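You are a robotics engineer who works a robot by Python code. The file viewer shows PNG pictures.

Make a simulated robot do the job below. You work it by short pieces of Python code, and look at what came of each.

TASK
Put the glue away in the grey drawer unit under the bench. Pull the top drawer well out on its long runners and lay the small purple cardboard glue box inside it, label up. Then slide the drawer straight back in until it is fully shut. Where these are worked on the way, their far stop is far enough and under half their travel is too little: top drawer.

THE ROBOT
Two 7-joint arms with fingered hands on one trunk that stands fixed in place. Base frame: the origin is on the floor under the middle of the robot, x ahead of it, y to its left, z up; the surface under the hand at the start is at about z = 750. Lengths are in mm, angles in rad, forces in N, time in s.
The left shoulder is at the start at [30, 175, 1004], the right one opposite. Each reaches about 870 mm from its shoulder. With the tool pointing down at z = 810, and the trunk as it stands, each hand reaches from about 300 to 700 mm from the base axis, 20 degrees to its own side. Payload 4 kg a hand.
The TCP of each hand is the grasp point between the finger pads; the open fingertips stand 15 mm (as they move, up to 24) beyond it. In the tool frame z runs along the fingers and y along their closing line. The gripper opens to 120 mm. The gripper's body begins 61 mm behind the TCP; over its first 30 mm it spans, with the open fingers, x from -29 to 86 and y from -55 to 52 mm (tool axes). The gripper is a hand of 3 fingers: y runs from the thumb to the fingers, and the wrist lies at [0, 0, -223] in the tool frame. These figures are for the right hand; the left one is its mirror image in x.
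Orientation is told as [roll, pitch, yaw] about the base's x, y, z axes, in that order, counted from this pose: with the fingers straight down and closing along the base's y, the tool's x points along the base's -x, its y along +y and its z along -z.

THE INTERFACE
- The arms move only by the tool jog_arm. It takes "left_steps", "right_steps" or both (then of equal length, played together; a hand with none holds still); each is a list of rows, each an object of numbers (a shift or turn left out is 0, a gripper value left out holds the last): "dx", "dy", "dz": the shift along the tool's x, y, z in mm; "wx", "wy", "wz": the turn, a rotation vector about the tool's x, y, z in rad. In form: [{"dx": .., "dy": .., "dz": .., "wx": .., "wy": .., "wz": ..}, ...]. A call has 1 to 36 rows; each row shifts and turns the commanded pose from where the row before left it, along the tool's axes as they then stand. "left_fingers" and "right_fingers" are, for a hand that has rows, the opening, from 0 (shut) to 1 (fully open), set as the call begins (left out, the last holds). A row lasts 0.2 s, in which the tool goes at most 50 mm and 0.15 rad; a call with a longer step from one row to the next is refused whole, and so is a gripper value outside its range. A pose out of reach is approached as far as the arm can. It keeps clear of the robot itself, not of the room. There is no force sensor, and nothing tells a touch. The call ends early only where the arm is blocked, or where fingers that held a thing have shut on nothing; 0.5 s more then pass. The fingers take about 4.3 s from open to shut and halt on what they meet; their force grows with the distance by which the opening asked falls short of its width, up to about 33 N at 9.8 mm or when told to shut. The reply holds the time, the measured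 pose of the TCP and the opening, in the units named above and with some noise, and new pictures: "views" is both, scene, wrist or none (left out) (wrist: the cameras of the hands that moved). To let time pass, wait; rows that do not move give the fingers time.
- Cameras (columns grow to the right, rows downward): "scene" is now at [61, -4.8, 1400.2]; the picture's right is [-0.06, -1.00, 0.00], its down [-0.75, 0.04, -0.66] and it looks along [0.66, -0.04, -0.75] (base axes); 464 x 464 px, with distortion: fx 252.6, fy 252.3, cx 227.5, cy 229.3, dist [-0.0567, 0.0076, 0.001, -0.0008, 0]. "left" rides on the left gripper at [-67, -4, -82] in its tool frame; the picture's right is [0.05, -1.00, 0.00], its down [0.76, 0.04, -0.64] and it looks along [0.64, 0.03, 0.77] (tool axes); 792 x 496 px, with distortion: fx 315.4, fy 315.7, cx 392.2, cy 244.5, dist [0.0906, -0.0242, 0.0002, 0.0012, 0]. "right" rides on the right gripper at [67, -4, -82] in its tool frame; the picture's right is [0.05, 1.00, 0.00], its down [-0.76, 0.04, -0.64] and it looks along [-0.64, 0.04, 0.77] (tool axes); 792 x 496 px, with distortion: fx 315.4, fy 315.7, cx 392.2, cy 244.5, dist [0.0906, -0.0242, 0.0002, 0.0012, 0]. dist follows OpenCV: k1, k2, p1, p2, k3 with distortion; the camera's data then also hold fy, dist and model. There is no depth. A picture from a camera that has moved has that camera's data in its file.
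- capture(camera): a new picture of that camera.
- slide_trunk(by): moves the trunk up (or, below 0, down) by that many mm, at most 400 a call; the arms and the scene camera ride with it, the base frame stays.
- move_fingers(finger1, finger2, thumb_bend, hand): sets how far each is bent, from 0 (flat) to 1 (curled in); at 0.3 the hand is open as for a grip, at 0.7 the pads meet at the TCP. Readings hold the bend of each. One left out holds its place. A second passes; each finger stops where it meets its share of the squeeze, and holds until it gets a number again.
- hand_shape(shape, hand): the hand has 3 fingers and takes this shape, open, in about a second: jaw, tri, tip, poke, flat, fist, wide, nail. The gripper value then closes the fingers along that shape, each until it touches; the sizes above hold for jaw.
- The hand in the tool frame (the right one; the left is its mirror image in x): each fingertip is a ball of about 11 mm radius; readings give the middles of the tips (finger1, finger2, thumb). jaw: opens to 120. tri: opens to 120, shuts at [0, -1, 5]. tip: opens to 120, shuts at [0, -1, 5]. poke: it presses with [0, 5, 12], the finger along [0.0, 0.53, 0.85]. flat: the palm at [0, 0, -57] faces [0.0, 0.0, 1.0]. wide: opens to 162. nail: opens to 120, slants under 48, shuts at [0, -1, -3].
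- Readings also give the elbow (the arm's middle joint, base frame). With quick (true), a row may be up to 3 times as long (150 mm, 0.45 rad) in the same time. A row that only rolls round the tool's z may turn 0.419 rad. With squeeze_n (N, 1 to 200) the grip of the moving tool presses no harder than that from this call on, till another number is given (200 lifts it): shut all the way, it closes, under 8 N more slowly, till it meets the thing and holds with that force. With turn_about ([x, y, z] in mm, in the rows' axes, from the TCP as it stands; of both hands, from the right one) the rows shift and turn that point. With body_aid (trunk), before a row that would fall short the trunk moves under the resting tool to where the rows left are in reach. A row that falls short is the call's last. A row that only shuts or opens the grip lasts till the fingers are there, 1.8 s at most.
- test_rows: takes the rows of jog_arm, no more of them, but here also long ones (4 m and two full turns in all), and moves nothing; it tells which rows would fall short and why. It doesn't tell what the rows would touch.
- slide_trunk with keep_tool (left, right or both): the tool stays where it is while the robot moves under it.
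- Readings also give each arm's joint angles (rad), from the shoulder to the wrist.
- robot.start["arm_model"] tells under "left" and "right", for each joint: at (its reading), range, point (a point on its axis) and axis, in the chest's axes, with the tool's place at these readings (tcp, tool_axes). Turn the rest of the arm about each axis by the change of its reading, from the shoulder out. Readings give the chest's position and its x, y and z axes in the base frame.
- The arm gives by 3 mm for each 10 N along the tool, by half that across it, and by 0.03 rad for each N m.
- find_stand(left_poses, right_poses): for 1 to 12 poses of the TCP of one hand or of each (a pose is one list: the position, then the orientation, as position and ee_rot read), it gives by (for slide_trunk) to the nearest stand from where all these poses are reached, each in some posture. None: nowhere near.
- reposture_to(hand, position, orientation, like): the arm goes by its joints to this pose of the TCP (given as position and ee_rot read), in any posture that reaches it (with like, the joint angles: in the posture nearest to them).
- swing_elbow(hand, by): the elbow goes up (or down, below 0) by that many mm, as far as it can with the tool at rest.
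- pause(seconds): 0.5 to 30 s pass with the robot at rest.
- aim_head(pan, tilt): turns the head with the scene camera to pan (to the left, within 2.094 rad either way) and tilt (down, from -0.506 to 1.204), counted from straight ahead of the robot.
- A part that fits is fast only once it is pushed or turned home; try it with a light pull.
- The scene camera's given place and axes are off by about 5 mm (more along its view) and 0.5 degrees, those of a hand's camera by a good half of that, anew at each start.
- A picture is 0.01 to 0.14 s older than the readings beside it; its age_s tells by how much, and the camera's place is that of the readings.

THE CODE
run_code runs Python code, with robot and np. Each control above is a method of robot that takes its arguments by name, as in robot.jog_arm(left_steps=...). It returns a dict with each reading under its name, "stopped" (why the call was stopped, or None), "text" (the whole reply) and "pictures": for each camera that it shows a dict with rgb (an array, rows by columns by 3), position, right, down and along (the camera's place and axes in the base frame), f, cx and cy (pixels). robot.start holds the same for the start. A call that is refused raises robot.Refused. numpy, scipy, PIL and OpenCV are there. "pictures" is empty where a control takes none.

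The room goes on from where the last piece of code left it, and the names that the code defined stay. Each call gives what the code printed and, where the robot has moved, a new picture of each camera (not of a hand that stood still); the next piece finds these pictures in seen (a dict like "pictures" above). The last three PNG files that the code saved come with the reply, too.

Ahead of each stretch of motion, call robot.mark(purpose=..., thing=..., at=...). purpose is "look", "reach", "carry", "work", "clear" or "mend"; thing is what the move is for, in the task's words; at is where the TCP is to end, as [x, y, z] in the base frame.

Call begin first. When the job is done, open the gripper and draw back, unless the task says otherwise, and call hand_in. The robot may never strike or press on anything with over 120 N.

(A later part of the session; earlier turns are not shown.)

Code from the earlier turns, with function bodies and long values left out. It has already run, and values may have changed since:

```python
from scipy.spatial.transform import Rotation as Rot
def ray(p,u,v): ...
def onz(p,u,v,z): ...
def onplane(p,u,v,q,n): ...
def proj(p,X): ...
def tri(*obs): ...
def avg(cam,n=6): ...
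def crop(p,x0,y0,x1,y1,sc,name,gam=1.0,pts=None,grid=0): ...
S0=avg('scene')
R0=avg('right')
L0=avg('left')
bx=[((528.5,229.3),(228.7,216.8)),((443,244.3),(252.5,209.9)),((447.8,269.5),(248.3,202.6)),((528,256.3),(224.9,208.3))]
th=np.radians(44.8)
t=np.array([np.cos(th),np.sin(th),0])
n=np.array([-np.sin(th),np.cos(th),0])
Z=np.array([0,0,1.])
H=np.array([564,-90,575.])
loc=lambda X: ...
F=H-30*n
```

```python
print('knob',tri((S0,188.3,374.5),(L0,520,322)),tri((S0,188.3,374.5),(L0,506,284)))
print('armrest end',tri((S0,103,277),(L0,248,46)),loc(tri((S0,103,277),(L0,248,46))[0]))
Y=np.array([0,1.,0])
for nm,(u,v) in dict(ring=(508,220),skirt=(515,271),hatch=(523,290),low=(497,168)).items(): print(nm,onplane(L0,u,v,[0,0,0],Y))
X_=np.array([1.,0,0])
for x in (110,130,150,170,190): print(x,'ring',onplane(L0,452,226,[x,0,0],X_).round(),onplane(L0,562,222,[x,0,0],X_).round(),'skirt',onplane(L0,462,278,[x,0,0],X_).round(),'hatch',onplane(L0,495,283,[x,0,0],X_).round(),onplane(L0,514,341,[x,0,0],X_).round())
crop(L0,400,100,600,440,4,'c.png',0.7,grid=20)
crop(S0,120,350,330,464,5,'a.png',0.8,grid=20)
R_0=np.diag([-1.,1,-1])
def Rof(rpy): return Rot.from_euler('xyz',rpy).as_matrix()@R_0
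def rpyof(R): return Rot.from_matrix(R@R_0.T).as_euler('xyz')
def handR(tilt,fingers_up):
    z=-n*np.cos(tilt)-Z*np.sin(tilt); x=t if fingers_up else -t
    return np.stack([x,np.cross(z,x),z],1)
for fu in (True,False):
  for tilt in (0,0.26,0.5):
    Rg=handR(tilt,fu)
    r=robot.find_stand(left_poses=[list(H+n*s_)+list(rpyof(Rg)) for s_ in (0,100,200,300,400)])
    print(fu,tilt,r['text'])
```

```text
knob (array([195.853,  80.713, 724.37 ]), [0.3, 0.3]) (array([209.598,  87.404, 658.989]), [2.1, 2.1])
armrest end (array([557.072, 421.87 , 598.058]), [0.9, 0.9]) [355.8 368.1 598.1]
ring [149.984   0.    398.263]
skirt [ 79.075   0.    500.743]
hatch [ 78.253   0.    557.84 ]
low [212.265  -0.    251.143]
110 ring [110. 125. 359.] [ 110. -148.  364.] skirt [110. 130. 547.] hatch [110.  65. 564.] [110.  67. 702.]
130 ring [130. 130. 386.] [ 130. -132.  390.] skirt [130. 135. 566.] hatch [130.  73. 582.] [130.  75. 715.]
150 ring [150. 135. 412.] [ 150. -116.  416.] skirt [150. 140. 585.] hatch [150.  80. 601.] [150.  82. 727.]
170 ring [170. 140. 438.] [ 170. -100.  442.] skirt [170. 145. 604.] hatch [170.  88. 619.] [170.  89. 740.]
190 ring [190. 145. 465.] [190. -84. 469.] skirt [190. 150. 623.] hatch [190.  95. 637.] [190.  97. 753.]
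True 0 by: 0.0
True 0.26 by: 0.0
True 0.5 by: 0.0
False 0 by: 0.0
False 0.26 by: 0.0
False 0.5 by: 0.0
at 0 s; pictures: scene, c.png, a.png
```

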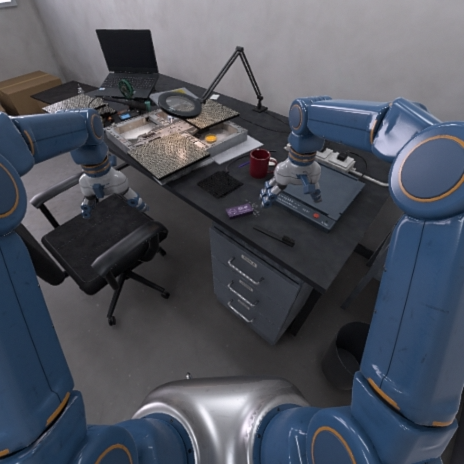

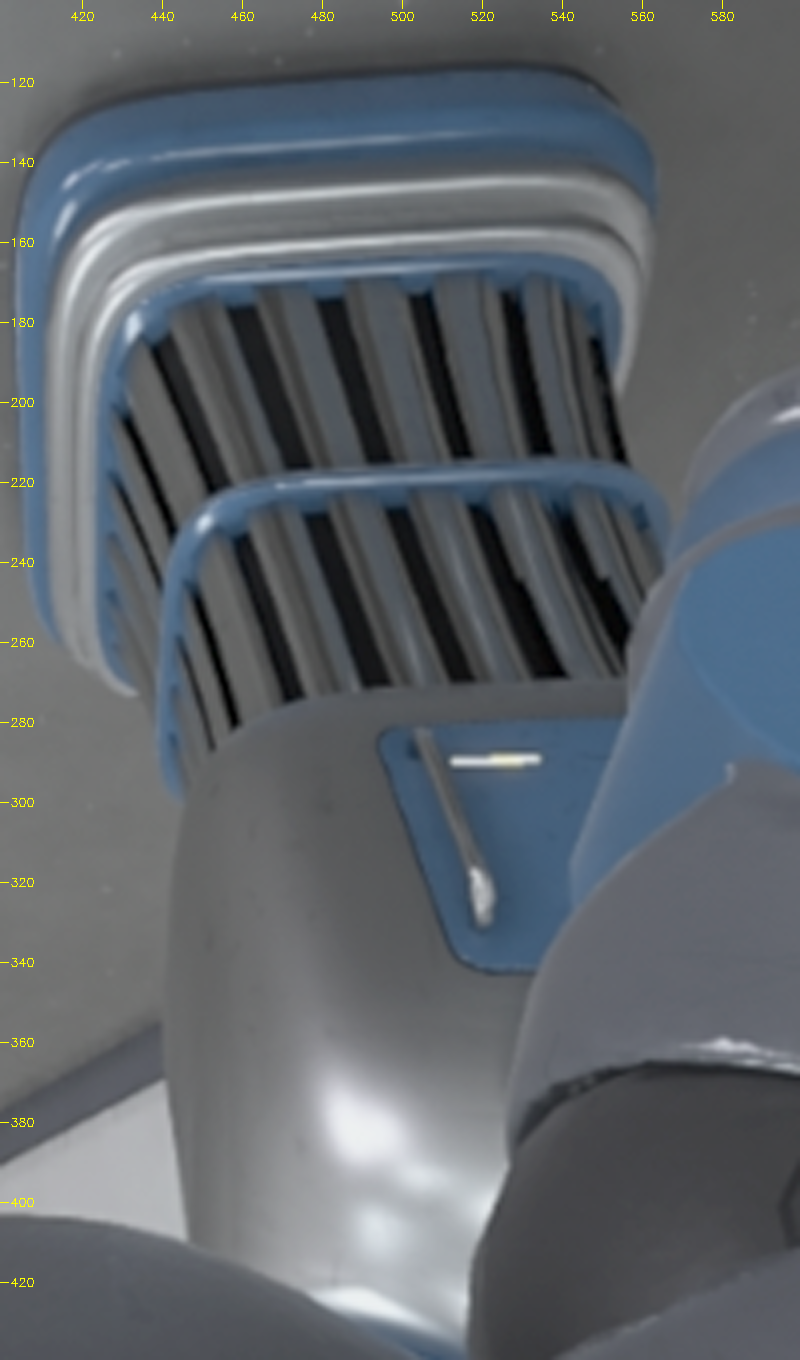

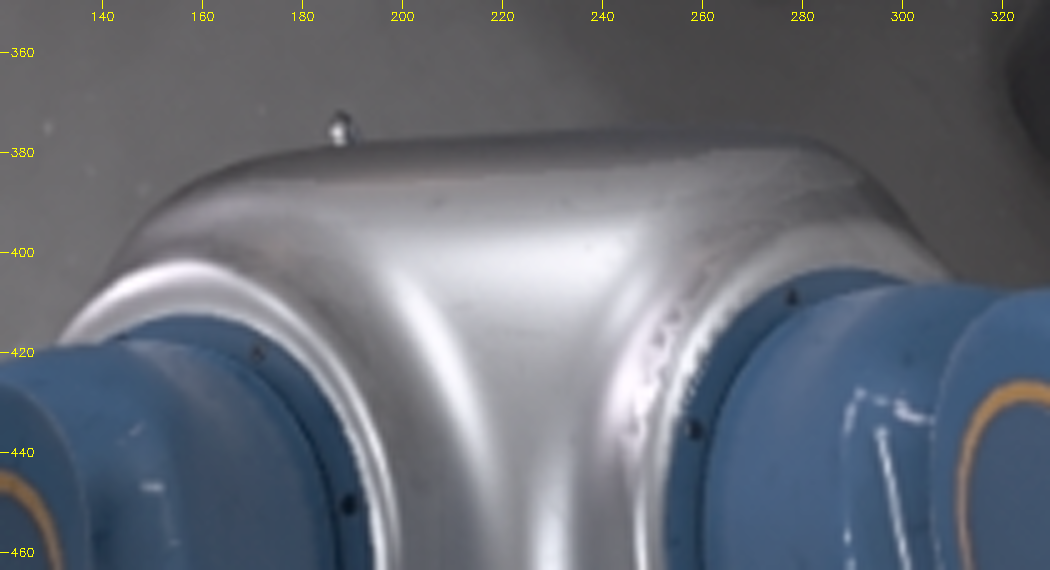

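```python
from scipy.spatial.transform import Slerp
from scipy.interpolate import CubicSpline
def rows_from(p0,Rr0,poses):
    rows=[];p,R=np.array(p0,float),Rr0
    for q,Q in poses:
        d=R.T@(q-p);w=Rot.from_matrix(R.T@Q).as_rotvec()
        rows.append(dict(dx=float(d[0]),dy=float(d[1]),dz=float(d[2]),wx=float(w[0]),wy=float(w[1]),wz=float(w[2])))
        p,R=q,Q
    return rows
def stats(rows): return len(rows),round(max(np.linalg.norm([r['dx'],r['dy'],r['dz']]) for r in rows),1),round(max(np.linalg.norm([r['wx'],r['wy'],r['wz']]) for r in rows),3)
def ease(N,ramp=0.3):
    x=(np.arange(N)+.5)/N; v=np.minimum(1,np.minimum(x,1-x)/ramp); v=np.sin(v*np.pi/2)
    return np.cumsum(v)/v.sum()
def bez(P,u):
    P=[np.array(p,float) for p in P]
    while len(P)>1: P=[a*(1-u)+b*u for a,b in zip(P[:-1],P[1:])]
    return P[0]
def path(P,Ra,Rb,N,r0=0.,r1=1.,ramp=0.3):
    uu=np.linspace(0,1,400);pts=np.array([bez(P,u) for u in uu])
    L=np.r_[0,np.cumsum(np.linalg.norm(np.diff(pts,axis=0),axis=1))];L=L/max(L[-1],1e-9) if L[-1]>1e-6 else uu
    sl=Slerp([0,1],Rot.from_matrix([Ra,Rb]))
    return [(bez(P,np.interp(e,L,uu)),sl(np.clip((e-r0)/(r1-r0),0,1)).as_matrix()) for e in ease(N,ramp)]
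def meas(k=6):
    rs=[robot.capture(camera='scene') for _ in range(k)]
    return {a:np.mean([r[a] for r in rs],0) for a in rs[0] if a.startswith(('left_','right_','chest')) and not a.endswith('shape')}
c=robot.capture(camera='scene');print(c['text'])
```

```text
taken
at 0 s; pictures: none, as the robot has not moved
```

```python
AM=robot.start['arm_model']
cmd={'left':(np.array([548.6,257.8,943.5]),R_0.copy()),'right':(np.array([545.5,-203.1,955.5]),R_0.copy())}
for fu in (False,True):
  for tilt in (0,0.26):
    Rg=handR(tilt,fu)
    pre=H-Rg[:,2]*70
    p0,Ra=cmd['left']
    ps=path([p0,H+n*230+t*20+Z*60,pre],Ra,Rg,24,0,0.95)
    ps+=[(H,Rg)]+[(H+n*s_,Rg) for s_ in range(40,330,40)]
    rows=rows_from(p0,Ra,ps)
    r=robot.test_rows(left_steps=rows)
    print(fu,tilt,stats(rows),{k:v for k,v in r.items() if k!='pictures'})
```

```text
False 0 (33, np.float64(70.0), np.float64(0.096)) {'stopped': None, 'text': 'every row is in reach\nleft fingertips at the last pose, as now bent (base frame): [[353.0, 144.0, 504.0], [332.0, 123.0, 504.0], [341.0, 134.0, 647.0]]', 'every row is in reach': '', 'left fingertips at the last pose, as now bent (base frame)': [[353.0, 144.0, 504.0], [332.0, 123.0, 504.0], [341.0, 134.0, 647.0]]}
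False 0.26 (33, np.float64(70.0), np.float64(0.084)) {'stopped': None, 'text': 'every row is in reach\nleft fingertips at the last pose, as now bent (base frame): [[340.0, 157.0, 505.0], [318.0, 136.0, 505.0], [354.0, 122.0, 643.0]]', 'every row is in reach': '', 'left fingertips at the last pose, as now bent (base frame)': [[340.0, 157.0, 505.0], [318.0, 136.0, 505.0], [354.0, 122.0, 643.0]]}
True 0 (33, np.float64(70.0), np.float64(0.145)) {'stopped': None, 'text': 'every row is in reach\nleft fingertips at the last pose, as now bent (base frame): [[331.0, 123.0, 646.0], [353.0, 144.0, 646.0], [341.0, 135.0, 503.0]]', 'every row is in reach': '', 'left fingertips at the last pose, as now bent (base frame)': [[331.0, 123.0, 646.0], [353.0, 144.0, 646.0], [341.0, 135.0, 503.0]]}
True 0.26 (33, np.float64(70.0), np.float64(0.142)) {'stopped': None, 'text': 'every row is in reach\nleft fingertips at the last pose, as now bent (base frame): [[344.0, 110.0, 642.0], [365.0, 131.0, 642.0], [327.0, 148.0, 504.0]]', 'every row is in reach': '', 'left fingertips at the last pose, as now bent (base frame)': [[344.0, 110.0, 642.0], [365.0, 131.0, 642.0], [327.0, 148.0, 504.0]]}
at 0 s; pictures: scene
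```

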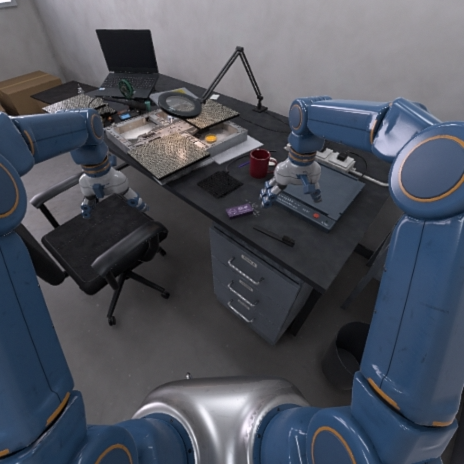

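```python
chest=np.array([0.3,0,1004.5])
def fk(side,q):
    m=AM[side];Rr=np.eye(3);tt=np.zeros(3);pts=[];axs=[]
    for i in range(7):
        a=np.array(m['axis'][i]);a/=np.linalg.norm(a);p=np.array(m['point'][i])
        pts.append(Rr@p+tt+chest);axs.append(Rr@a)
        Q=Rot.from_rotvec(a*(q[i]-m['at'][i])).as_matrix()
        tt=Rr@(p-Q@p)+tt;Rr=Rr@Q
    return Rr@np.array(m['tcp'])+tt+chest,Rr@np.array(m['tool_axes']).T,np.array(pts),np.array(axs)
def ik(side,q,p,R):
    q=np.array(q,float)
    for _ in range(60):
        x,Q,pts,axs=fk(side,q)
        e=np.r_[(p-x)/300,Rot.from_matrix(R@Q.T).as_rotvec()]
        if np.linalg.norm(e)<1e-4:break
        J=np.vstack([np.cross(axs,x-pts).T/300,axs.T])
        dq=J.T@np.linalg.solve(J@J.T+1e-4*np.eye(6),e); q+=dq*min(1,0.05/np.abs(dq).max())
        rg=np.array(AM[side]['range']);q=np.clip(q,rg[:,0],rg[:,1])
    return q,np.linalg.norm(e),pts
for tilt in (0.0,0.2):
    Rg=handR(tilt,False);pre=H-Rg[:,2]*70;p0,Ra=cmd['left']
    ps=path([p0,H+n*230+t*20+Z*60,pre],Ra,Rg,24,0,0.95)+[(H,Rg)]+[(H+n*s_,Rg) for s_ in range(40,330,40)]
    q=AM['left']['at']
    for i,(p,R) in enumerate(ps):
        q,e,pts=ik('left',q,p,R)
        if i%2==0: print(i,loc(p),q.round(2),round(e,3),pts[3].round(),pts[5].round())
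```

```text
0 [232.5 257.4 941.1] [-0.07  0.61 -0.18  1.34 -0.26  1.19  1.59] 0.0 [ 248.  254. 1245.] [ 547.  259. 1164.]
2 [219.8 255.6 922.9] [-0.04  0.58 -0.16  1.44 -0.21  1.08  1.59] 0.0 [ 241.  262. 1249.] [ 532.  264. 1145.]
4 [197.  251.6 889.7] [ 0.04  0.54 -0.11  1.61 -0.1   0.88  1.57] 0.0 [ 232.  277. 1251.] [ 506.  272. 1107.]
6 [168.5 244.8 848. ] [ 0.17  0.54 -0.01  1.79  0.07  0.64  1.46] 0.0 [ 229.  299. 1243.] [ 472.  279. 1054.]
8 [139.2 235.5 804.8] [0.4  0.6  0.19 1.94 0.29 0.41 1.24] 0.0 [ 233.  336. 1216.] [438. 281. 992.]
10 [110.5 223.3 761.8] [0.73 0.79 0.51 2.03 0.41 0.18 1.01] 0.0 [ 233.  397. 1150.] [407. 277. 924.]
12 [ 82.8 207.4 719.4] [ 1.    1.1   0.75  2.06  0.36 -0.01  0.86] 0.0 [ 217.  450. 1040.] [378. 264. 853.]
14 [ 56.6 186.6 678.2] [ 1.17  1.45  0.85  2.02  0.22 -0.08  0.75] 0.0 [184. 459. 917.] [356. 243. 778.]
16 [ 33.  159.3 639.4] [ 1.3   1.8   0.89  1.89  0.08 -0.02  0.65] 0.0 [143. 424. 811.] [341. 212. 704.]
18 [ 14.4 125.4 606.3] [1.36 2.06 0.92 1.68 0.11 0.14 0.44] 0.062 [117. 370. 747.] [341. 187. 637.]
20 [  4.   92.7 585.1] [ 1.24  2.06  0.89  1.47  0.68  0.37 -0.08] 0.231 [148. 357. 750.] [360. 189. 600.]
22 [  0.3  72.7 576. ] [ 0.97  2.06  0.71  1.37  1.23  0.6  -0.37] 0.001 [207. 319. 760.] [356. 120. 576.]
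24 [  0.   0. 575.] [ 0.63  2.06  0.67  1.11  1.47  0.73 -0.32] 0.008 [270. 251. 784.] [408.  69. 576.]
26 [  0.  80. 575.] [ 0.86  1.96  0.56  1.39  1.45  0.77 -0.43] 0.0 [238. 320. 787.] [351. 125. 575.]
28 [ -0. 160. 575.] [ 1.03  1.86  0.44  1.57  1.39  0.84 -0.46] 0.0 [203. 374. 799.] [294. 182. 575.]
30 [  0. 240. 575.] [ 1.16  1.75  0.32  1.68  1.29  0.93 -0.44] 0.0 [169. 416. 818.] [238. 238. 575.]
32 [ -0. 320. 575.] [ 1.27  1.65  0.19  1.73  1.18  1.05 -0.39] 0.0 [135. 447. 840.] [182. 295. 575.]
0 [232.5 257.4 941.2] [-0.07  0.61 -0.18  1.34 -0.26  1.19  1.59] 0.0 [ 249.  254. 1245.] [ 547.  258. 1164.]
2 [220.1 255.6 923.2] [-0.04  0.58 -0.16  1.43 -0.21  1.09  1.6 ] 0.0 [ 242.  261. 1249.] [ 533.  262. 1145.]
4 [197.5 251.7 890.6] [ 0.01  0.55 -0.13  1.6  -0.12  0.9   1.6 ] 0.0 [ 234.  273. 1251.] [ 509.  267. 1109.]
6 [169.3 245.  849.7] [ 0.12  0.55 -0.05  1.77  0.02  0.67  1.53] 0.0 [ 231.  290. 1246.] [ 477.  270. 1059.]
8 [140.3 235.9 807.2] [0.3  0.59 0.11 1.92 0.2  0.43 1.38] 0.0 [ 236.  319. 1225.] [ 445.  269. 1003.]
10 [111.7 223.8 765.2] [0.58 0.72 0.38 2.03 0.33 0.19 1.19] 0.0 [ 243.  368. 1176.] [415. 263. 942.]
12 [ 84.  207.9 723.9] [ 0.85  0.98  0.64  2.08  0.31 -0.03  1.07] 0.0 [ 239.  423. 1087.] [387. 251. 877.]
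14 [ 57.6 187.  684. ] [ 1.03  1.29  0.77  2.07  0.18 -0.18  1.  ] 0.0 [220. 449. 976.] [364. 230. 811.]
16 [ 33.6 159.5 646.7] [ 1.16  1.62  0.83  1.98  0.02 -0.21  0.93] 0.0 [188. 436. 867.] [349. 201. 745.]
18 [ 14.6 125.  615.8] [ 1.25  1.93  0.89  1.83 -0.13 -0.14  0.86] 0.0 [152. 389. 779.] [344. 166. 684.]
20 [  4.   91.6 597.1] [ 1.29  2.06  0.96  1.67 -0.27 -0.03  0.85] 0.199 [136. 364. 750.] [359. 174. 651.]
22 [  0.4  71.3 589.7] [ 1.24  2.06  0.99  1.61 -0.36 -0.03  0.93] 0.28 [152. 359. 753.] [377. 173. 651.]
24 [  0.   0. 575.] [ 0.99  2.06  1.15  1.38 -0.43 -0.02  1.  ] 0.504 [214. 326. 770.] [454. 156. 673.]
26 [  0.  80. 575.] [ 1.28  2.06  0.98  1.59 -0.46  0.01  1.  ] 0.324 [141. 363. 751.] [371. 189. 639.]
28 [ -0. 160. 575.] [ 1.52  2.06  0.86  1.74 -0.34  0.08  0.84] 0.135 [ 70. 378. 742.] [299. 207. 623.]
30 [  0. 240. 575.] [ 1.73  2.01  0.78  1.85 -0.31  0.19  0.77] 0.0 [  8. 390. 750.] [241. 235. 619.]
32 [ -0. 320. 575.] [ 1.92  1.89  0.74  1.9  -0.31  0.35  0.75] 0.0 [-52. 409. 780.] [185. 292. 619.]
at 0 s; pictures: none, as the robot has not moved
```

```python
def show(r,side):
    print('stopped',r['stopped'],'t',r['time'])
    for k in ('position','ee_rot','finger_gap','bend','fingertips','joint angles','elbow'): print(' ',k,r.get(side+'_'+k))
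    print('  chest',r.get('chest position'),r.get('trunk travel left (down, up)'))
    p,R=cmd[side];e=np.array(r[side+'_position'])-p
    print('  err base',e.round(1),'t,n,z',np.array([e@t,e@n,e[2]]).round(1),'rot',Rot.from_matrix(R.T@Rof(r[side+'_ee_rot'])).as_rotvec().round(3))
def go(side,ps,fingers=None,**kw):
    global last
    rows=rows_from(*cmd[side],ps);print(stats(rows))
    a={side+'_steps':rows}
    if fingers is not None:a[side+'_fingers']=fingers
    r=robot.jog_arm(**a,**kw);cmd[side]=(np.array(ps[-1][0],float),ps[-1][1]);last=r
    show(r,side)
    if r['stopped']:print(r['text'])
    return r
Rg=handR(0.15,False);pre=H-Rg[:,2]*70;p0,Ra=cmd['left']
ps=path([p0,H+n*230+t*20+Z*60,pre],Ra,Rg,20,0,0.95)
tr=robot.test_rows(left_steps=rows_from(p0,Ra,ps+[(H-5*n,Rg)]+[(H+n*s_,Rg) for s_ in range(40,330,40)]))
print(tr['text'])
if 'every row is in reach' in tr['text']:
    robot.mark(purpose='reach',thing='top drawer handle',at=[float(x) for x in H])
    r=go('left',ps,0.42)
```

```text
every row is in reach
left fingertips at the last pose, as now bent (base frame): [[345.0, 151.0, 504.0], [324.0, 130.0, 504.0], [348.0, 127.0, 645.0]]
(20, np.float64(31.4), np.float64(0.107))
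stopped None t 5.5
  position [514.9, -40.8, 586.0]
  ee_rot [-1.418, -0.001, 0.778]
  finger_gap 51.1
  bend [0.54, 0.54, 0.53]
  fingertips [[-14.9, 34.6, 4.6], [15.1, 35.3, 4.6], [0.4, -36.6, 3.1]]
  joint angles [0.424, 1.702, 0.195, 1.536, 2.066, 1.045, -0.456]
  elbow [330.7, 268.1, 885.4]
  chest [0.5, -0.9, 1005.8] [-66.0, 474.0]
  err base [-0.3  0.1  0.5] t,n,z [-0.2  0.3  0.5] rot [-0.003  0.004  0.002]
at 6 s; pictures: scene, left
```

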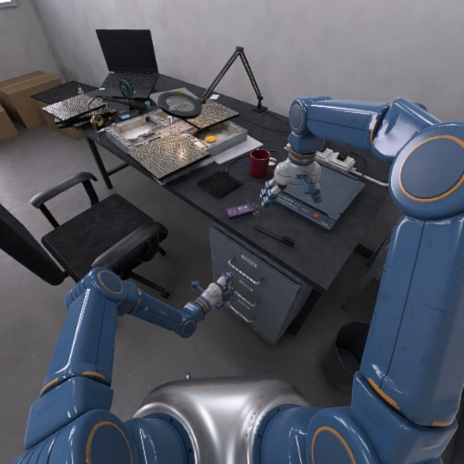

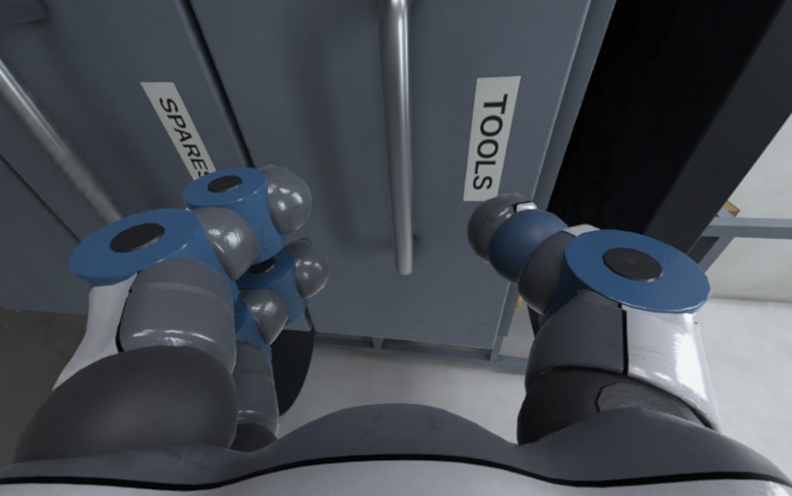

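```python
L1=avg('left',4);R1=avg('right',4);S1=avg('scene',4)
bar=[H+t*a for a in (-70,-60,-30,0,30,60,70)]+[H+t*a-30*n for a in (-71,71)]
crop(L1,300,0,620,380,3,'a.png',0.8,pts=proj(L1,bar),grid=20)
pL=np.array(r['left_position']);RL=Rof(r['left_ee_rot'])
tips=[pL+RL@np.array(x) for x in r['left_fingertips']]
crop(R1,400,0,640,160,5,'b.png',0.9,pts=proj(R1,bar+tips),grid=20)
print(tri((L1,405,271),(R0,448,14)),loc(tri((L1,405,271),(R0,448,14))[0]))
for (u,v) in [(381,40),(409,40),(388,150),(411.5,150),(396,255),(413,255)]: print(loc(onplane(L1,u,v,H+2*n,n)))
for a,b in [((476.5,77.5),(240.5,257)),((521,75.5),(241.5,254)),((463,201),(255.7,267.7))]: 
    X,e=tri((L1,*a),(S0,*b));print(loc(X),e,loc(onplane(L1,*a,F,n)))
for a in [(499,350),(591,1),(315,333),(183,1),(246,165)]:print(loc(onplane(L1,*a,F,n)))
```

```text
(array([ 510.019, -139.9  ,  581.017]), [4.9, 4.9]) [-73.5   2.6 581. ]
[ 47.1   2.  574.1]
[ 46.7   2.  585.2]
[  2.7   2.  574. ]
[  2.8   2.  585.7]
[-67.1   2.  574.6]
[-66.3   2.  585.6]
[ 29.1 -25.2 615.5] [2.7, 2.7] [ 25.5 -30.  614.6]
[ 27.6 -27.4 635.5] [1.7, 1.7] [ 25.4 -30.  635.2]
[-41.3 -25.9 615.4] [1.5, 1.5] [-45.5 -30.  615. ]
[-210.   -30.   661.7]
[ 51.2 -30.  656.3]
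[-214.3  -30.   476.7]
[ 59.3 -30.  473.3]
[-23.8 -30.  471.6]
at 6 s; pictures: a.png, b.png
```

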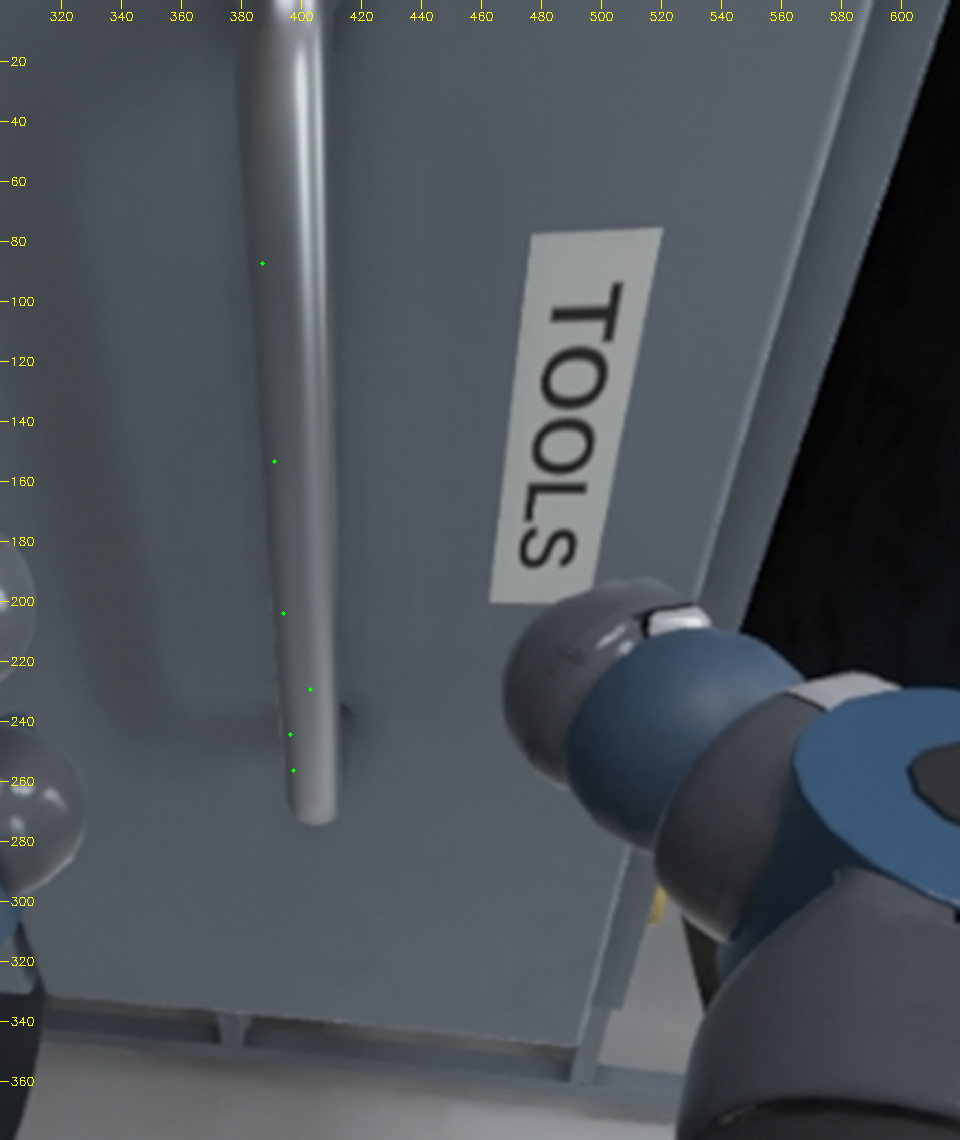

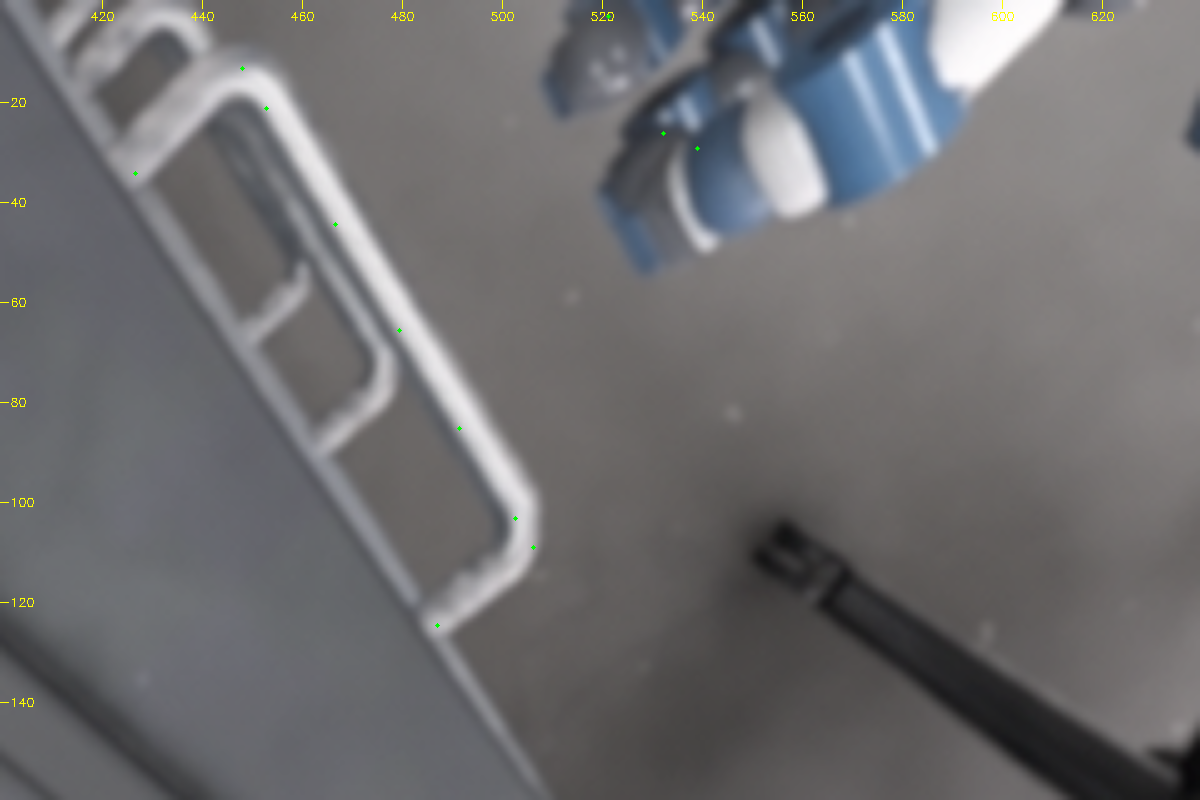

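```python
G=H-3*t+Z*4.5
p0,Ra=cmd['left']
r=go('left',path([p0,G],Ra,Rg,5),0.3)
r=go('left',[(G,Rg)],0.0,views='both')
L2=r['pictures']['left'];R2=avg('right',2)
crop(R2,400,0,640,160,5,'b.png',0.9,pts=proj(R2,bar),grid=20)
```

```text
(5, np.float64(17.4), np.float64(0.0))
stopped None t 7.0
  position [563.3, -93.1, 579.5]
  ee_rot [-1.421, 0.003, 0.779]
  finger_gap 35.5
  bend [0.6, 0.6, 0.58]
  fingertips [[-15.3, 26.2, 4.1], [15.3, 25.8, 4.6], [0.4, -28.2, 3.3]]
  joint angles [0.305, 1.803, 0.271, 1.29, 2.1, 0.929, -0.368]
  elbow [334.7, 217.2, 869.5]
  chest [0.6, -0.9, 1005.8] [-66.0, 474.0]
  err base [ 1.4 -1.   0. ] t,n,z [ 0.3 -1.7  0. ] rot [ 0.     0.003 -0.003]
(1, np.float64(0.0), np.float64(0.0))
stopped None t 8.9
  position [563.2, -94.0, 575.8]
  ee_rot [-1.414, 0.002, 0.778]
  finger_gap 0.0
  bend [0.66, 0.66, 0.72]
  fingertips [[-15.2, 7.2, 7.1], [14.7, 6.9, 6.0], [0.3, -11.1, 3.1]]
  joint angles [0.304, 1.808, 0.269, 1.281, 2.098, 0.925, -0.365]
  elbow [336.0, 216.2, 868.9]
  chest [0.8, -0.5, 1003.4] [-66.0, 474.0]
  err base [ 1.3 -1.9 -3.7] t,n,z [-0.4 -2.3 -3.7] rot [-0.007  0.004 -0.001]
at 9 s; pictures: scene, left, b.png
```

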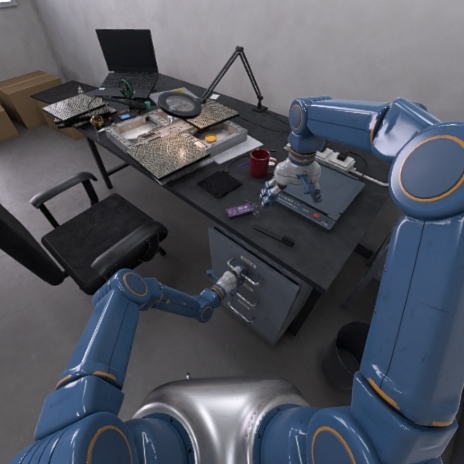

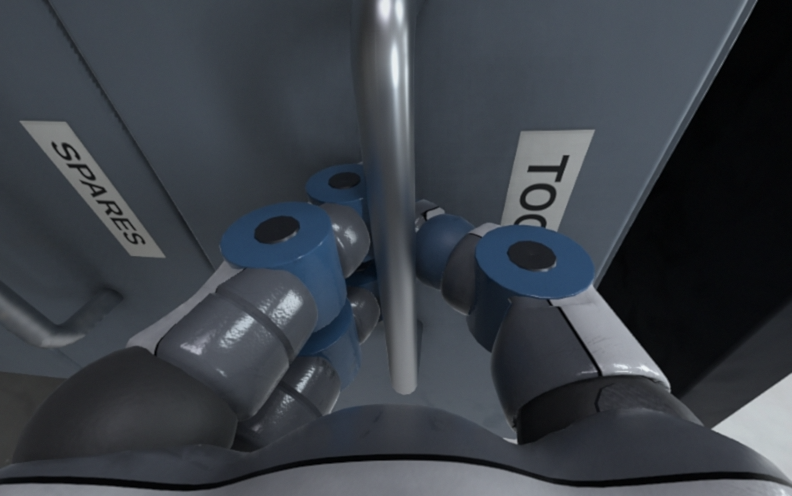

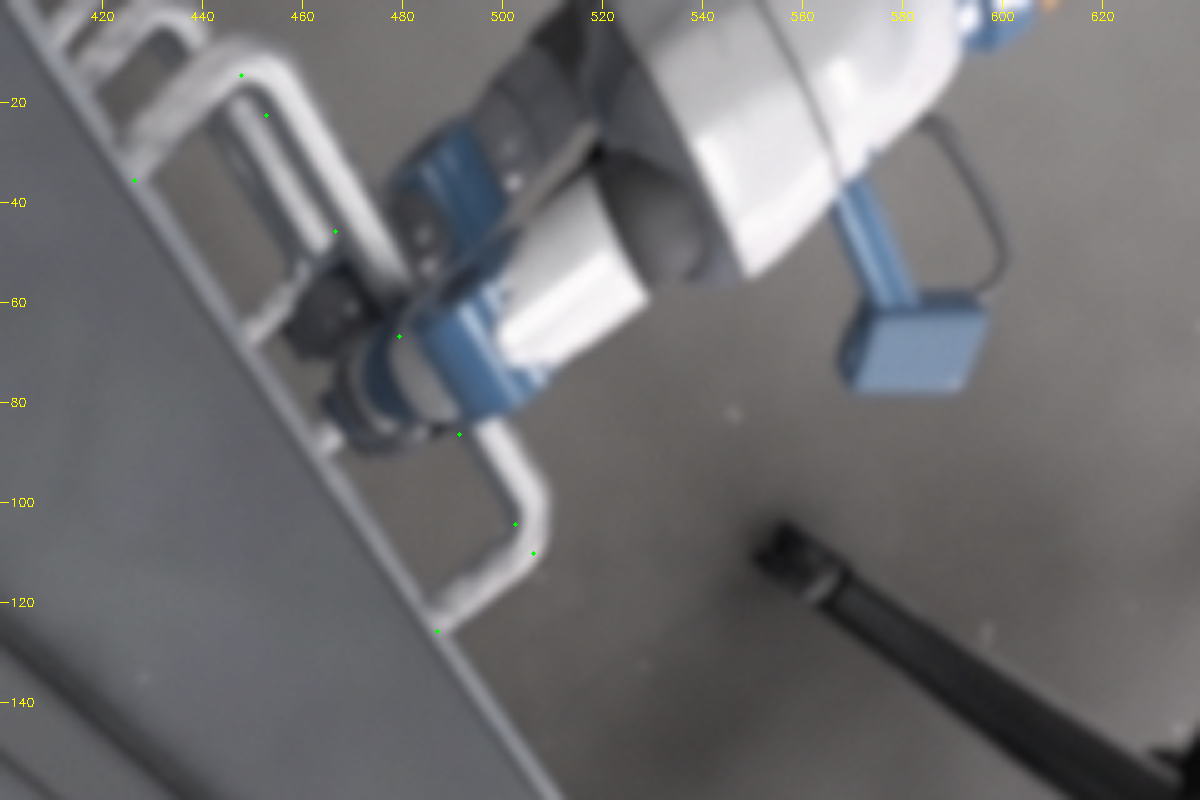

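```python
G1=G-Z*1.5
robot.mark(purpose='work',thing='top drawer',at=[float(x) for x in G1+n*300])
p0,Ra=cmd['left']
r=go('left',path([p0,G1+n*200],Ra,Rg,14),None,views='both')
S3=avg('scene',4);R3=avg('right',2);L3=avg('left',2)
crop(S3,130,190,350,410,5,'a.png',0.7,grid=20)
crop(R3,380,0,792,300,3,'b.png',0.8,grid=20)
```

```text
(14, np.float64(18.2), np.float64(0.0))
stopped None t 12.4
  position [422.9, 47.1, 577.7]
  ee_rot [-1.421, 0.0, 0.779]
  finger_gap 1.8
  bend [0.77, 0.77, 0.79]
  fingertips [[-16.2, 1.9, 3.0], [16.2, 1.7, 3.2], [-0.8, -4.2, -2.3]]
  joint angles [0.621, 1.623, 0.021, 1.773, 1.897, 1.23, -0.534]
  elbow [297.8, 337.1, 888.9]
  chest [-0.1, -0.5, 1005.4] [-66.0, 474.0]
  err base [ 2.  -2.7 -0.3] t,n,z [-0.5 -3.3 -0.3] rot [0.    0.003 0.   ]
at 12 s; pictures: scene, left, a.png, b.png
```

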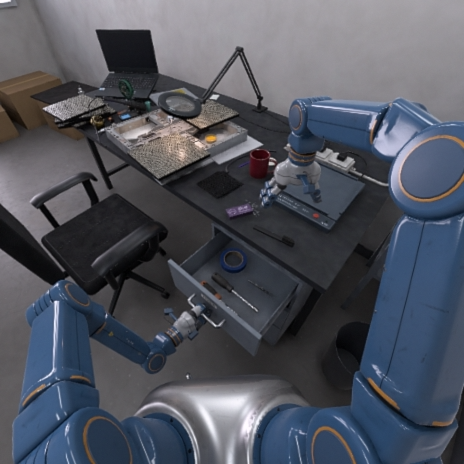

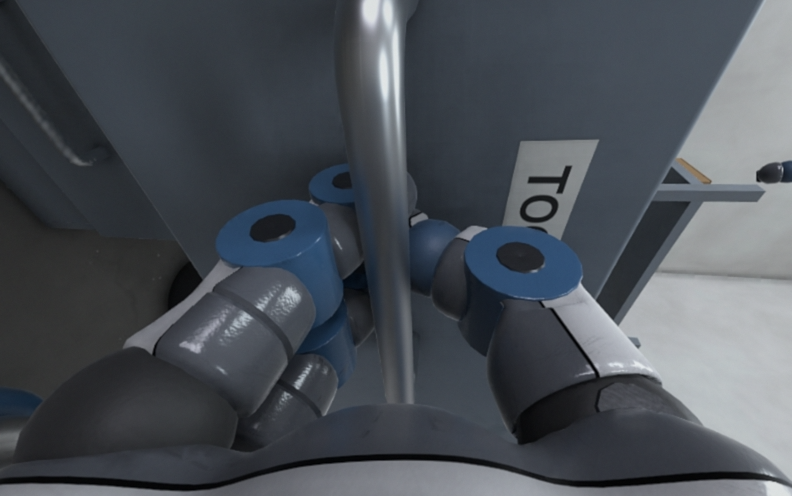

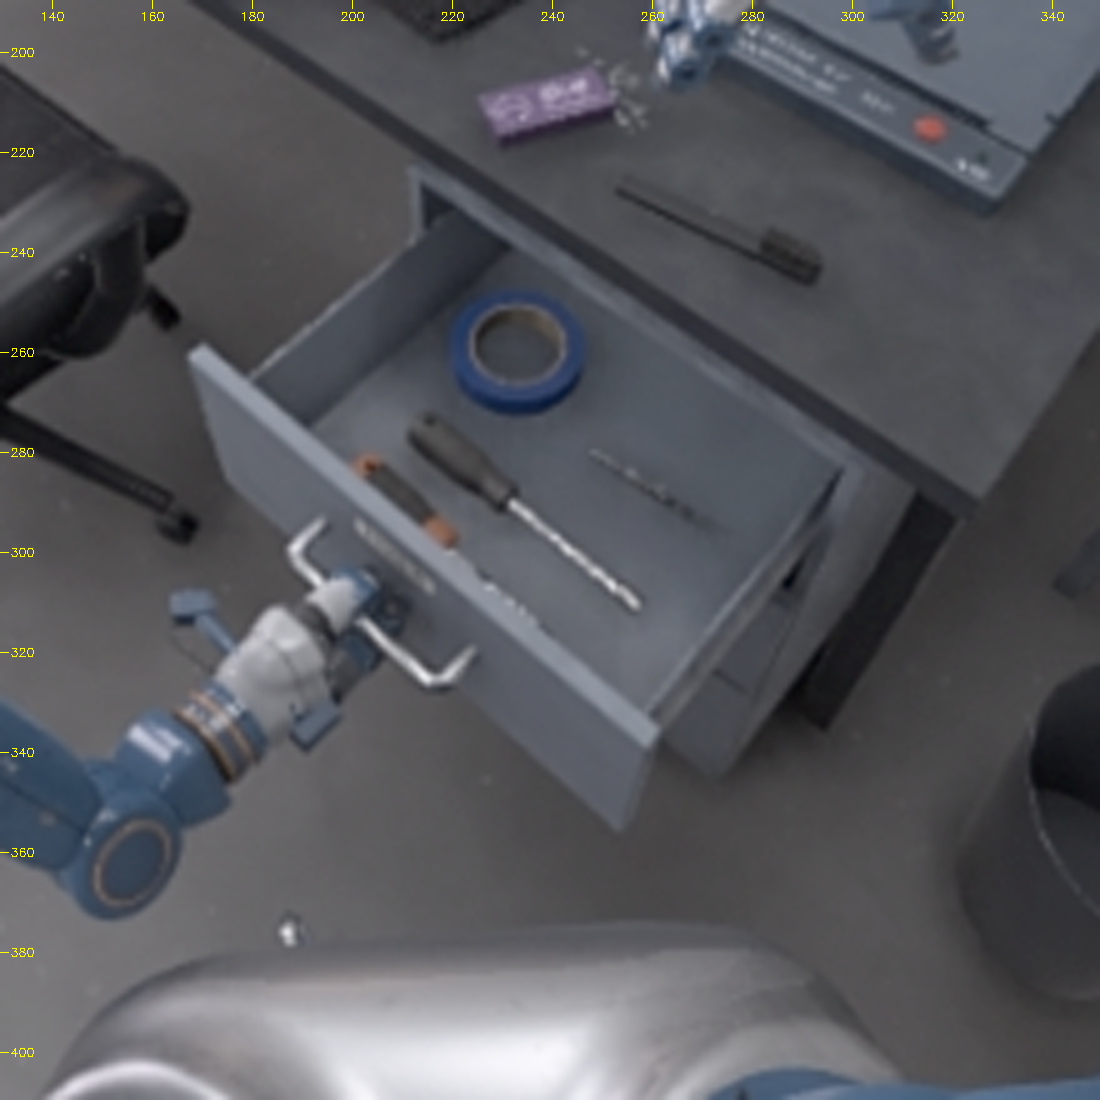

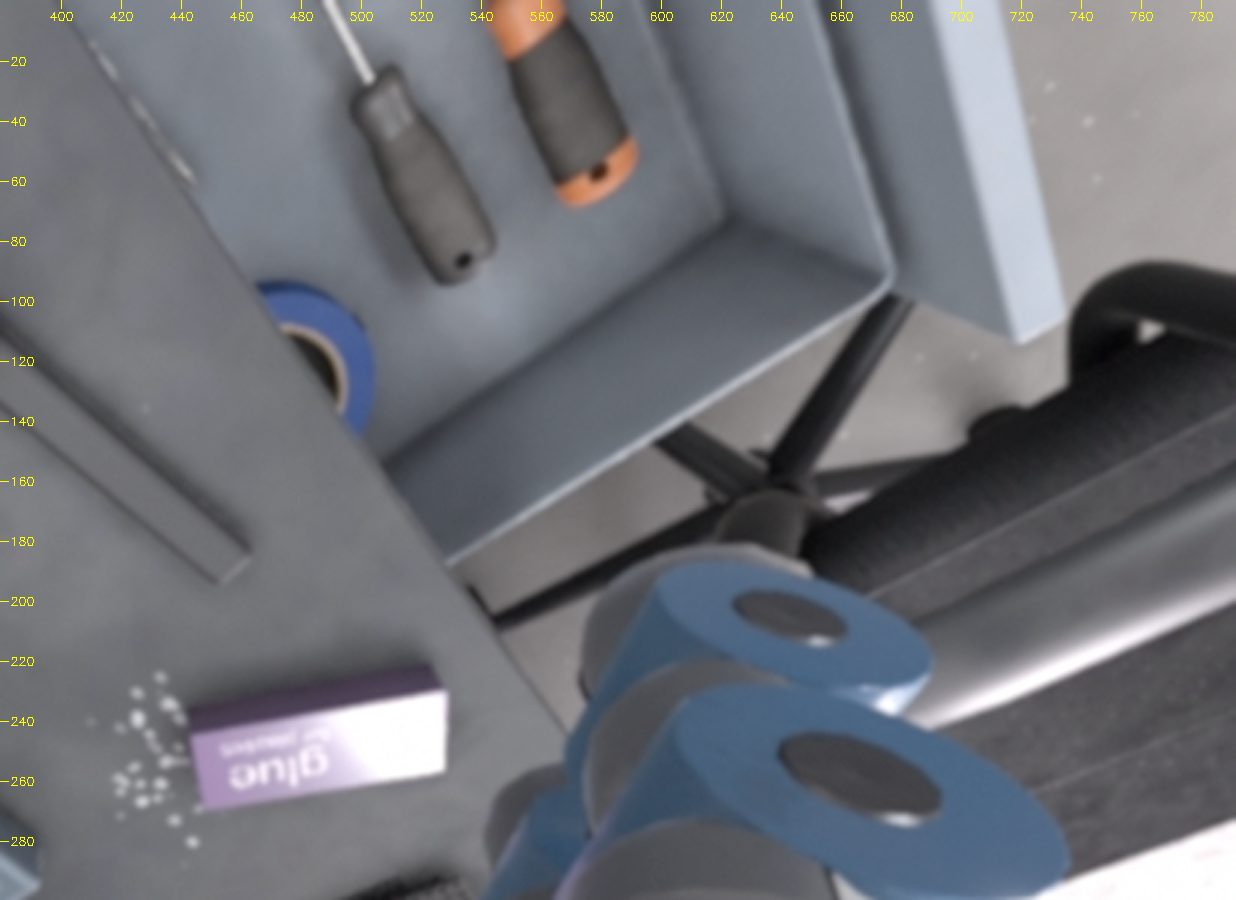

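```python
def s3(x,y): return (130+(x+.5)/5-.5,190+(y+.5)/5-.5)
def r3(x,y): return (380+(x+.5)/3-.5,(y+.5)/3-.5)
for nm,a,b in [('front top outer far',(190,360),(1064,320)),('front top inner far',(204,344),(1018,343)),('sd1 neck',(510,503),(368,80)),('sd1 hole',(428,420),(463,260)),('sd2 hole',(366,464),(598,171)),('drill end',(590,453),(193,186))]:
    X,e=tri((S3,*s3(*a)),(R3,*r3(*b)));print(nm,loc(X),e)
for nm,b in [('wall top corner',(892,285)),('floor corner',(728,220)),('wall top',(447,563)),('floor edge',(385,465))]:
    print(nm,[loc(onz(R3,*r3(*b),z)) for z in (490,500,510,600,615,630)])
for nm,a in [('tape c top',(518,346)),('tapeL',(452,350)),('tapeR',(585,352)),('drill a',(590,453)),('drill b',(722,530)),('sd1 tip',(640,606)),('visible back',(680,355)),('right floor',(760,530))]:
    print(nm,loc(onz(S3,*s3(*a),500)),loc(onz(S3,*s3(*a),520)))
print('near corner',onz(S3,*s3(648,748),657),loc(onz(S3,*s3(648,748),657)))
print('near wall top',[loc(onz(S3,*s3(*a),620)) for a in [(650,712),(830,500)]])
```

```text
front top outer far [200.2 180.4 649.9] [1.7, 1.7]
front top inner far [199.7 166.3 651.9] [0.3, 0.3]
sd1 neck [  4.4  52.3 498. ] [0.9, 0.9]
sd1 hole [ 95.3  49.2 518.3] [1.1, 1.1]
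sd2 hole [103.6 110.3 516.8] [2.1, 2.1]
drill end [-11.8 -30.2 486.2] [1.9, 1.9]
wall top corner [array([266.7, 205.1, 490. ]), array([259.2, 201. , 500. ]), array([251.7, 196.8, 510. ]), array([184.3, 159.7, 600. ]), array([173.1, 153.5, 615. ]), array([161.9, 147.3, 630. ])]
floor corner [array([178.6, 155.1, 490. ]), array([172.7, 151.8, 500. ]), array([166.9, 148.6, 510. ]), array([114. , 119.7, 600. ]), array([105.2, 114.9, 615. ]), array([ 96.4, 110. , 630. ])]
wall top [array([267.8, -32. , 490. ]), array([260.2, -31.8, 500. ]), array([252.7, -31.6, 510. ]), array([185.2, -29.7, 600. ]), array([174. , -29.4, 615. ]), array([162.7, -29.1, 630. ])]
floor edge [array([181.1, -29. , 490. ]), array([175.2, -28.8, 500. ]), array([169.3, -28.7, 510. ]), array([116. , -27.3, 600. ]), array([107.1, -27.1, 615. ]), array([ 98.3, -26.9, 630. ])]
tape c top [ 97.7 -63.5 500. ] [ 88.9 -52.9 520. ]
tapeL [137.2 -22.7 500. ] [127.6 -13.  520. ]
tapeR [ 50.7 -97.1 500. ] [ 43.  -85.7 520. ]
drill a [-14.2 -23.4 500. ] [-20.4 -13.6 520. ]
drill b [-133.3  -38.5  500. ] [-136.9  -28.5  520. ]
sd1 tip [-123.1   52.5  500. ] [-127.    60.6  520. ]
visible back [ -12.1 -148.9  500. ] [ -18.4 -136.3  520. ]
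right floor [-155.4  -58.1  500. ] [-158.6  -47.6  520. ]
near corner [ 288.728 -109.302  657.   ] [-208.9  180.3  657. ]
near wall top [array([-192.4,  150.7,  620. ]), array([-197.8,  -45.5,  620. ])]
at 12 s; pictures: none, as the robot has not moved
```

```python
robot.mark(purpose='work',thing='top drawer',at=[float(x) for x in G1+n*310])
for s_ in (222,244,266,288,310):
    p0,Ra=cmd['left']
    r=go('left',path([p0,G1+n*s_],Ra,Rg,2))
    lag=(cmd['left'][0]-np.array(r['left_position']))@n
    print('==',s_,'lag',round(lag,1))
    if r['stopped'] or lag>6: break
S4=avg('scene',4);R4=avg('right',2);L4=avg('left',2)
crop(S4,110,190,350,410,5,'a.png',0.7,grid=20)
crop(R4,380,0,792,300,3,'b.png',0.8,grid=20)
```

```text
(2, np.float64(11.0), np.float64(0.0))
stopped None t 13.2
  position [405.2, 65.4, 577.1]
  ee_rot [-1.421, 0.0, 0.779]
  finger_gap 1.8
  bend [0.77, 0.77, 0.79]
  fingertips [[-16.2, 1.9, 3.0], [16.2, 1.7, 3.2], [-0.8, -4.2, -2.3]]
  joint angles [0.66, 1.607, -0.016, 1.806, 1.855, 1.258, -0.539]
  elbow [290.9, 349.9, 889.3]
  chest [-0.0, -0.5, 1005.4] [-66.0, 474.0]
  err base [-0.2 -0.  -0.9] t,n,z [-0.2  0.2 -0.9] rot [0.    0.003 0.   ]
== 222 lag -0.2
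(2, np.float64(11.0), np.float64(0.0))
stopped None t 14.0
  position [389.7, 79.5, 577.1]
  ee_rot [-1.419, 0.001, 0.78]
  finger_gap 1.9
  bend [0.77, 0.77, 0.79]
  fingertips [[-16.2, 1.9, 3.0], [16.2, 1.7, 3.2], [-0.8, -4.2, -2.3]]
  joint angles [0.691, 1.593, -0.051, 1.829, 1.819, 1.285, -0.546]
  elbow [286.4, 362.1, 892.5]
  chest [-0.0, -0.5, 1005.4] [-66.0, 474.0]
  err base [-0.2 -1.5 -0.9] t,n,z [-1.2 -0.9 -0.9] rot [-0.002  0.002 -0.001]
== 244 lag 0.9
(2, np.float64(11.0), np.float64(0.0))
stopped None t 14.8
  position [373.1, 96.7, 578.1]
  ee_rot [-1.418, 0.0, 0.777]
  finger_gap 1.9
  bend [0.77, 0.77, 0.79]
  fingertips [[-16.2, 1.9, 3.0], [16.2, 1.7, 3.2], [-0.8, -4.2, -2.3]]
  joint angles [0.724, 1.58, -0.087, 1.854, 1.777, 1.311, -0.552]
  elbow [279.5, 373.9, 895.0]
  chest [0.2, -0.4, 1005.4] [-66.0, 474.0]
  err base [-1.3  0.1  0.1] t,n,z [-0.9  1.   0.1] rot [-0.003  0.005  0.001]
== 266 lag -1.0
(2, np.float64(11.0), np.float64(0.0))
stopped None t 15.7
  position [359.0, 110.3, 577.7]
  ee_rot [-1.42, -0.001, 0.777]
  finger_gap 1.9
  bend [0.77, 0.77, 0.79]
  fingertips [[-16.2, 1.9, 3.0], [16.2, 1.7, 3.2], [-0.8, -4.2, -2.3]]
  joint angles [0.757, 1.569, -0.122, 1.864, 1.733, 1.337, -0.55]
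  elbow [269.5, 380.3, 890.4]
  chest [0.1, -0.5, 1005.4] [-66.0, 474.0]
  err base [ 0.1 -1.9 -0.3] t,n,z [-1.3 -1.4 -0.3] rot [-0.001  0.005  0.002]
== 288 lag 1.4
(2, np.float64(11.0), np.float64(0.0))
stopped None t 16.6
  position [344.7, 124.7, 578.1]
  ee_rot [-1.417, 0.002, 0.779]
  finger_gap 2.0
  bend [0.77, 0.77, 0.79]
  fingertips [[-15.0, 2.4, 2.9], [15.5, 1.9, 3.4], [-0.8, -4.2, -2.3]]
  joint angles [0.777, 1.559, -0.166, 1.878, 1.703, 1.374, -0.552]
  elbow [260.8, 387.4, 892.4]
  chest [0.3, -0.4, 1005.2] [-66.0, 474.0]
  err base [ 1.3 -3.2  0.1] t,n,z [-1.3 -3.1  0.1] rot [-0.004  0.003 -0.002]
== 310 lag 3.1
at 17 s; pictures: scene, left, a.png, b.png
```

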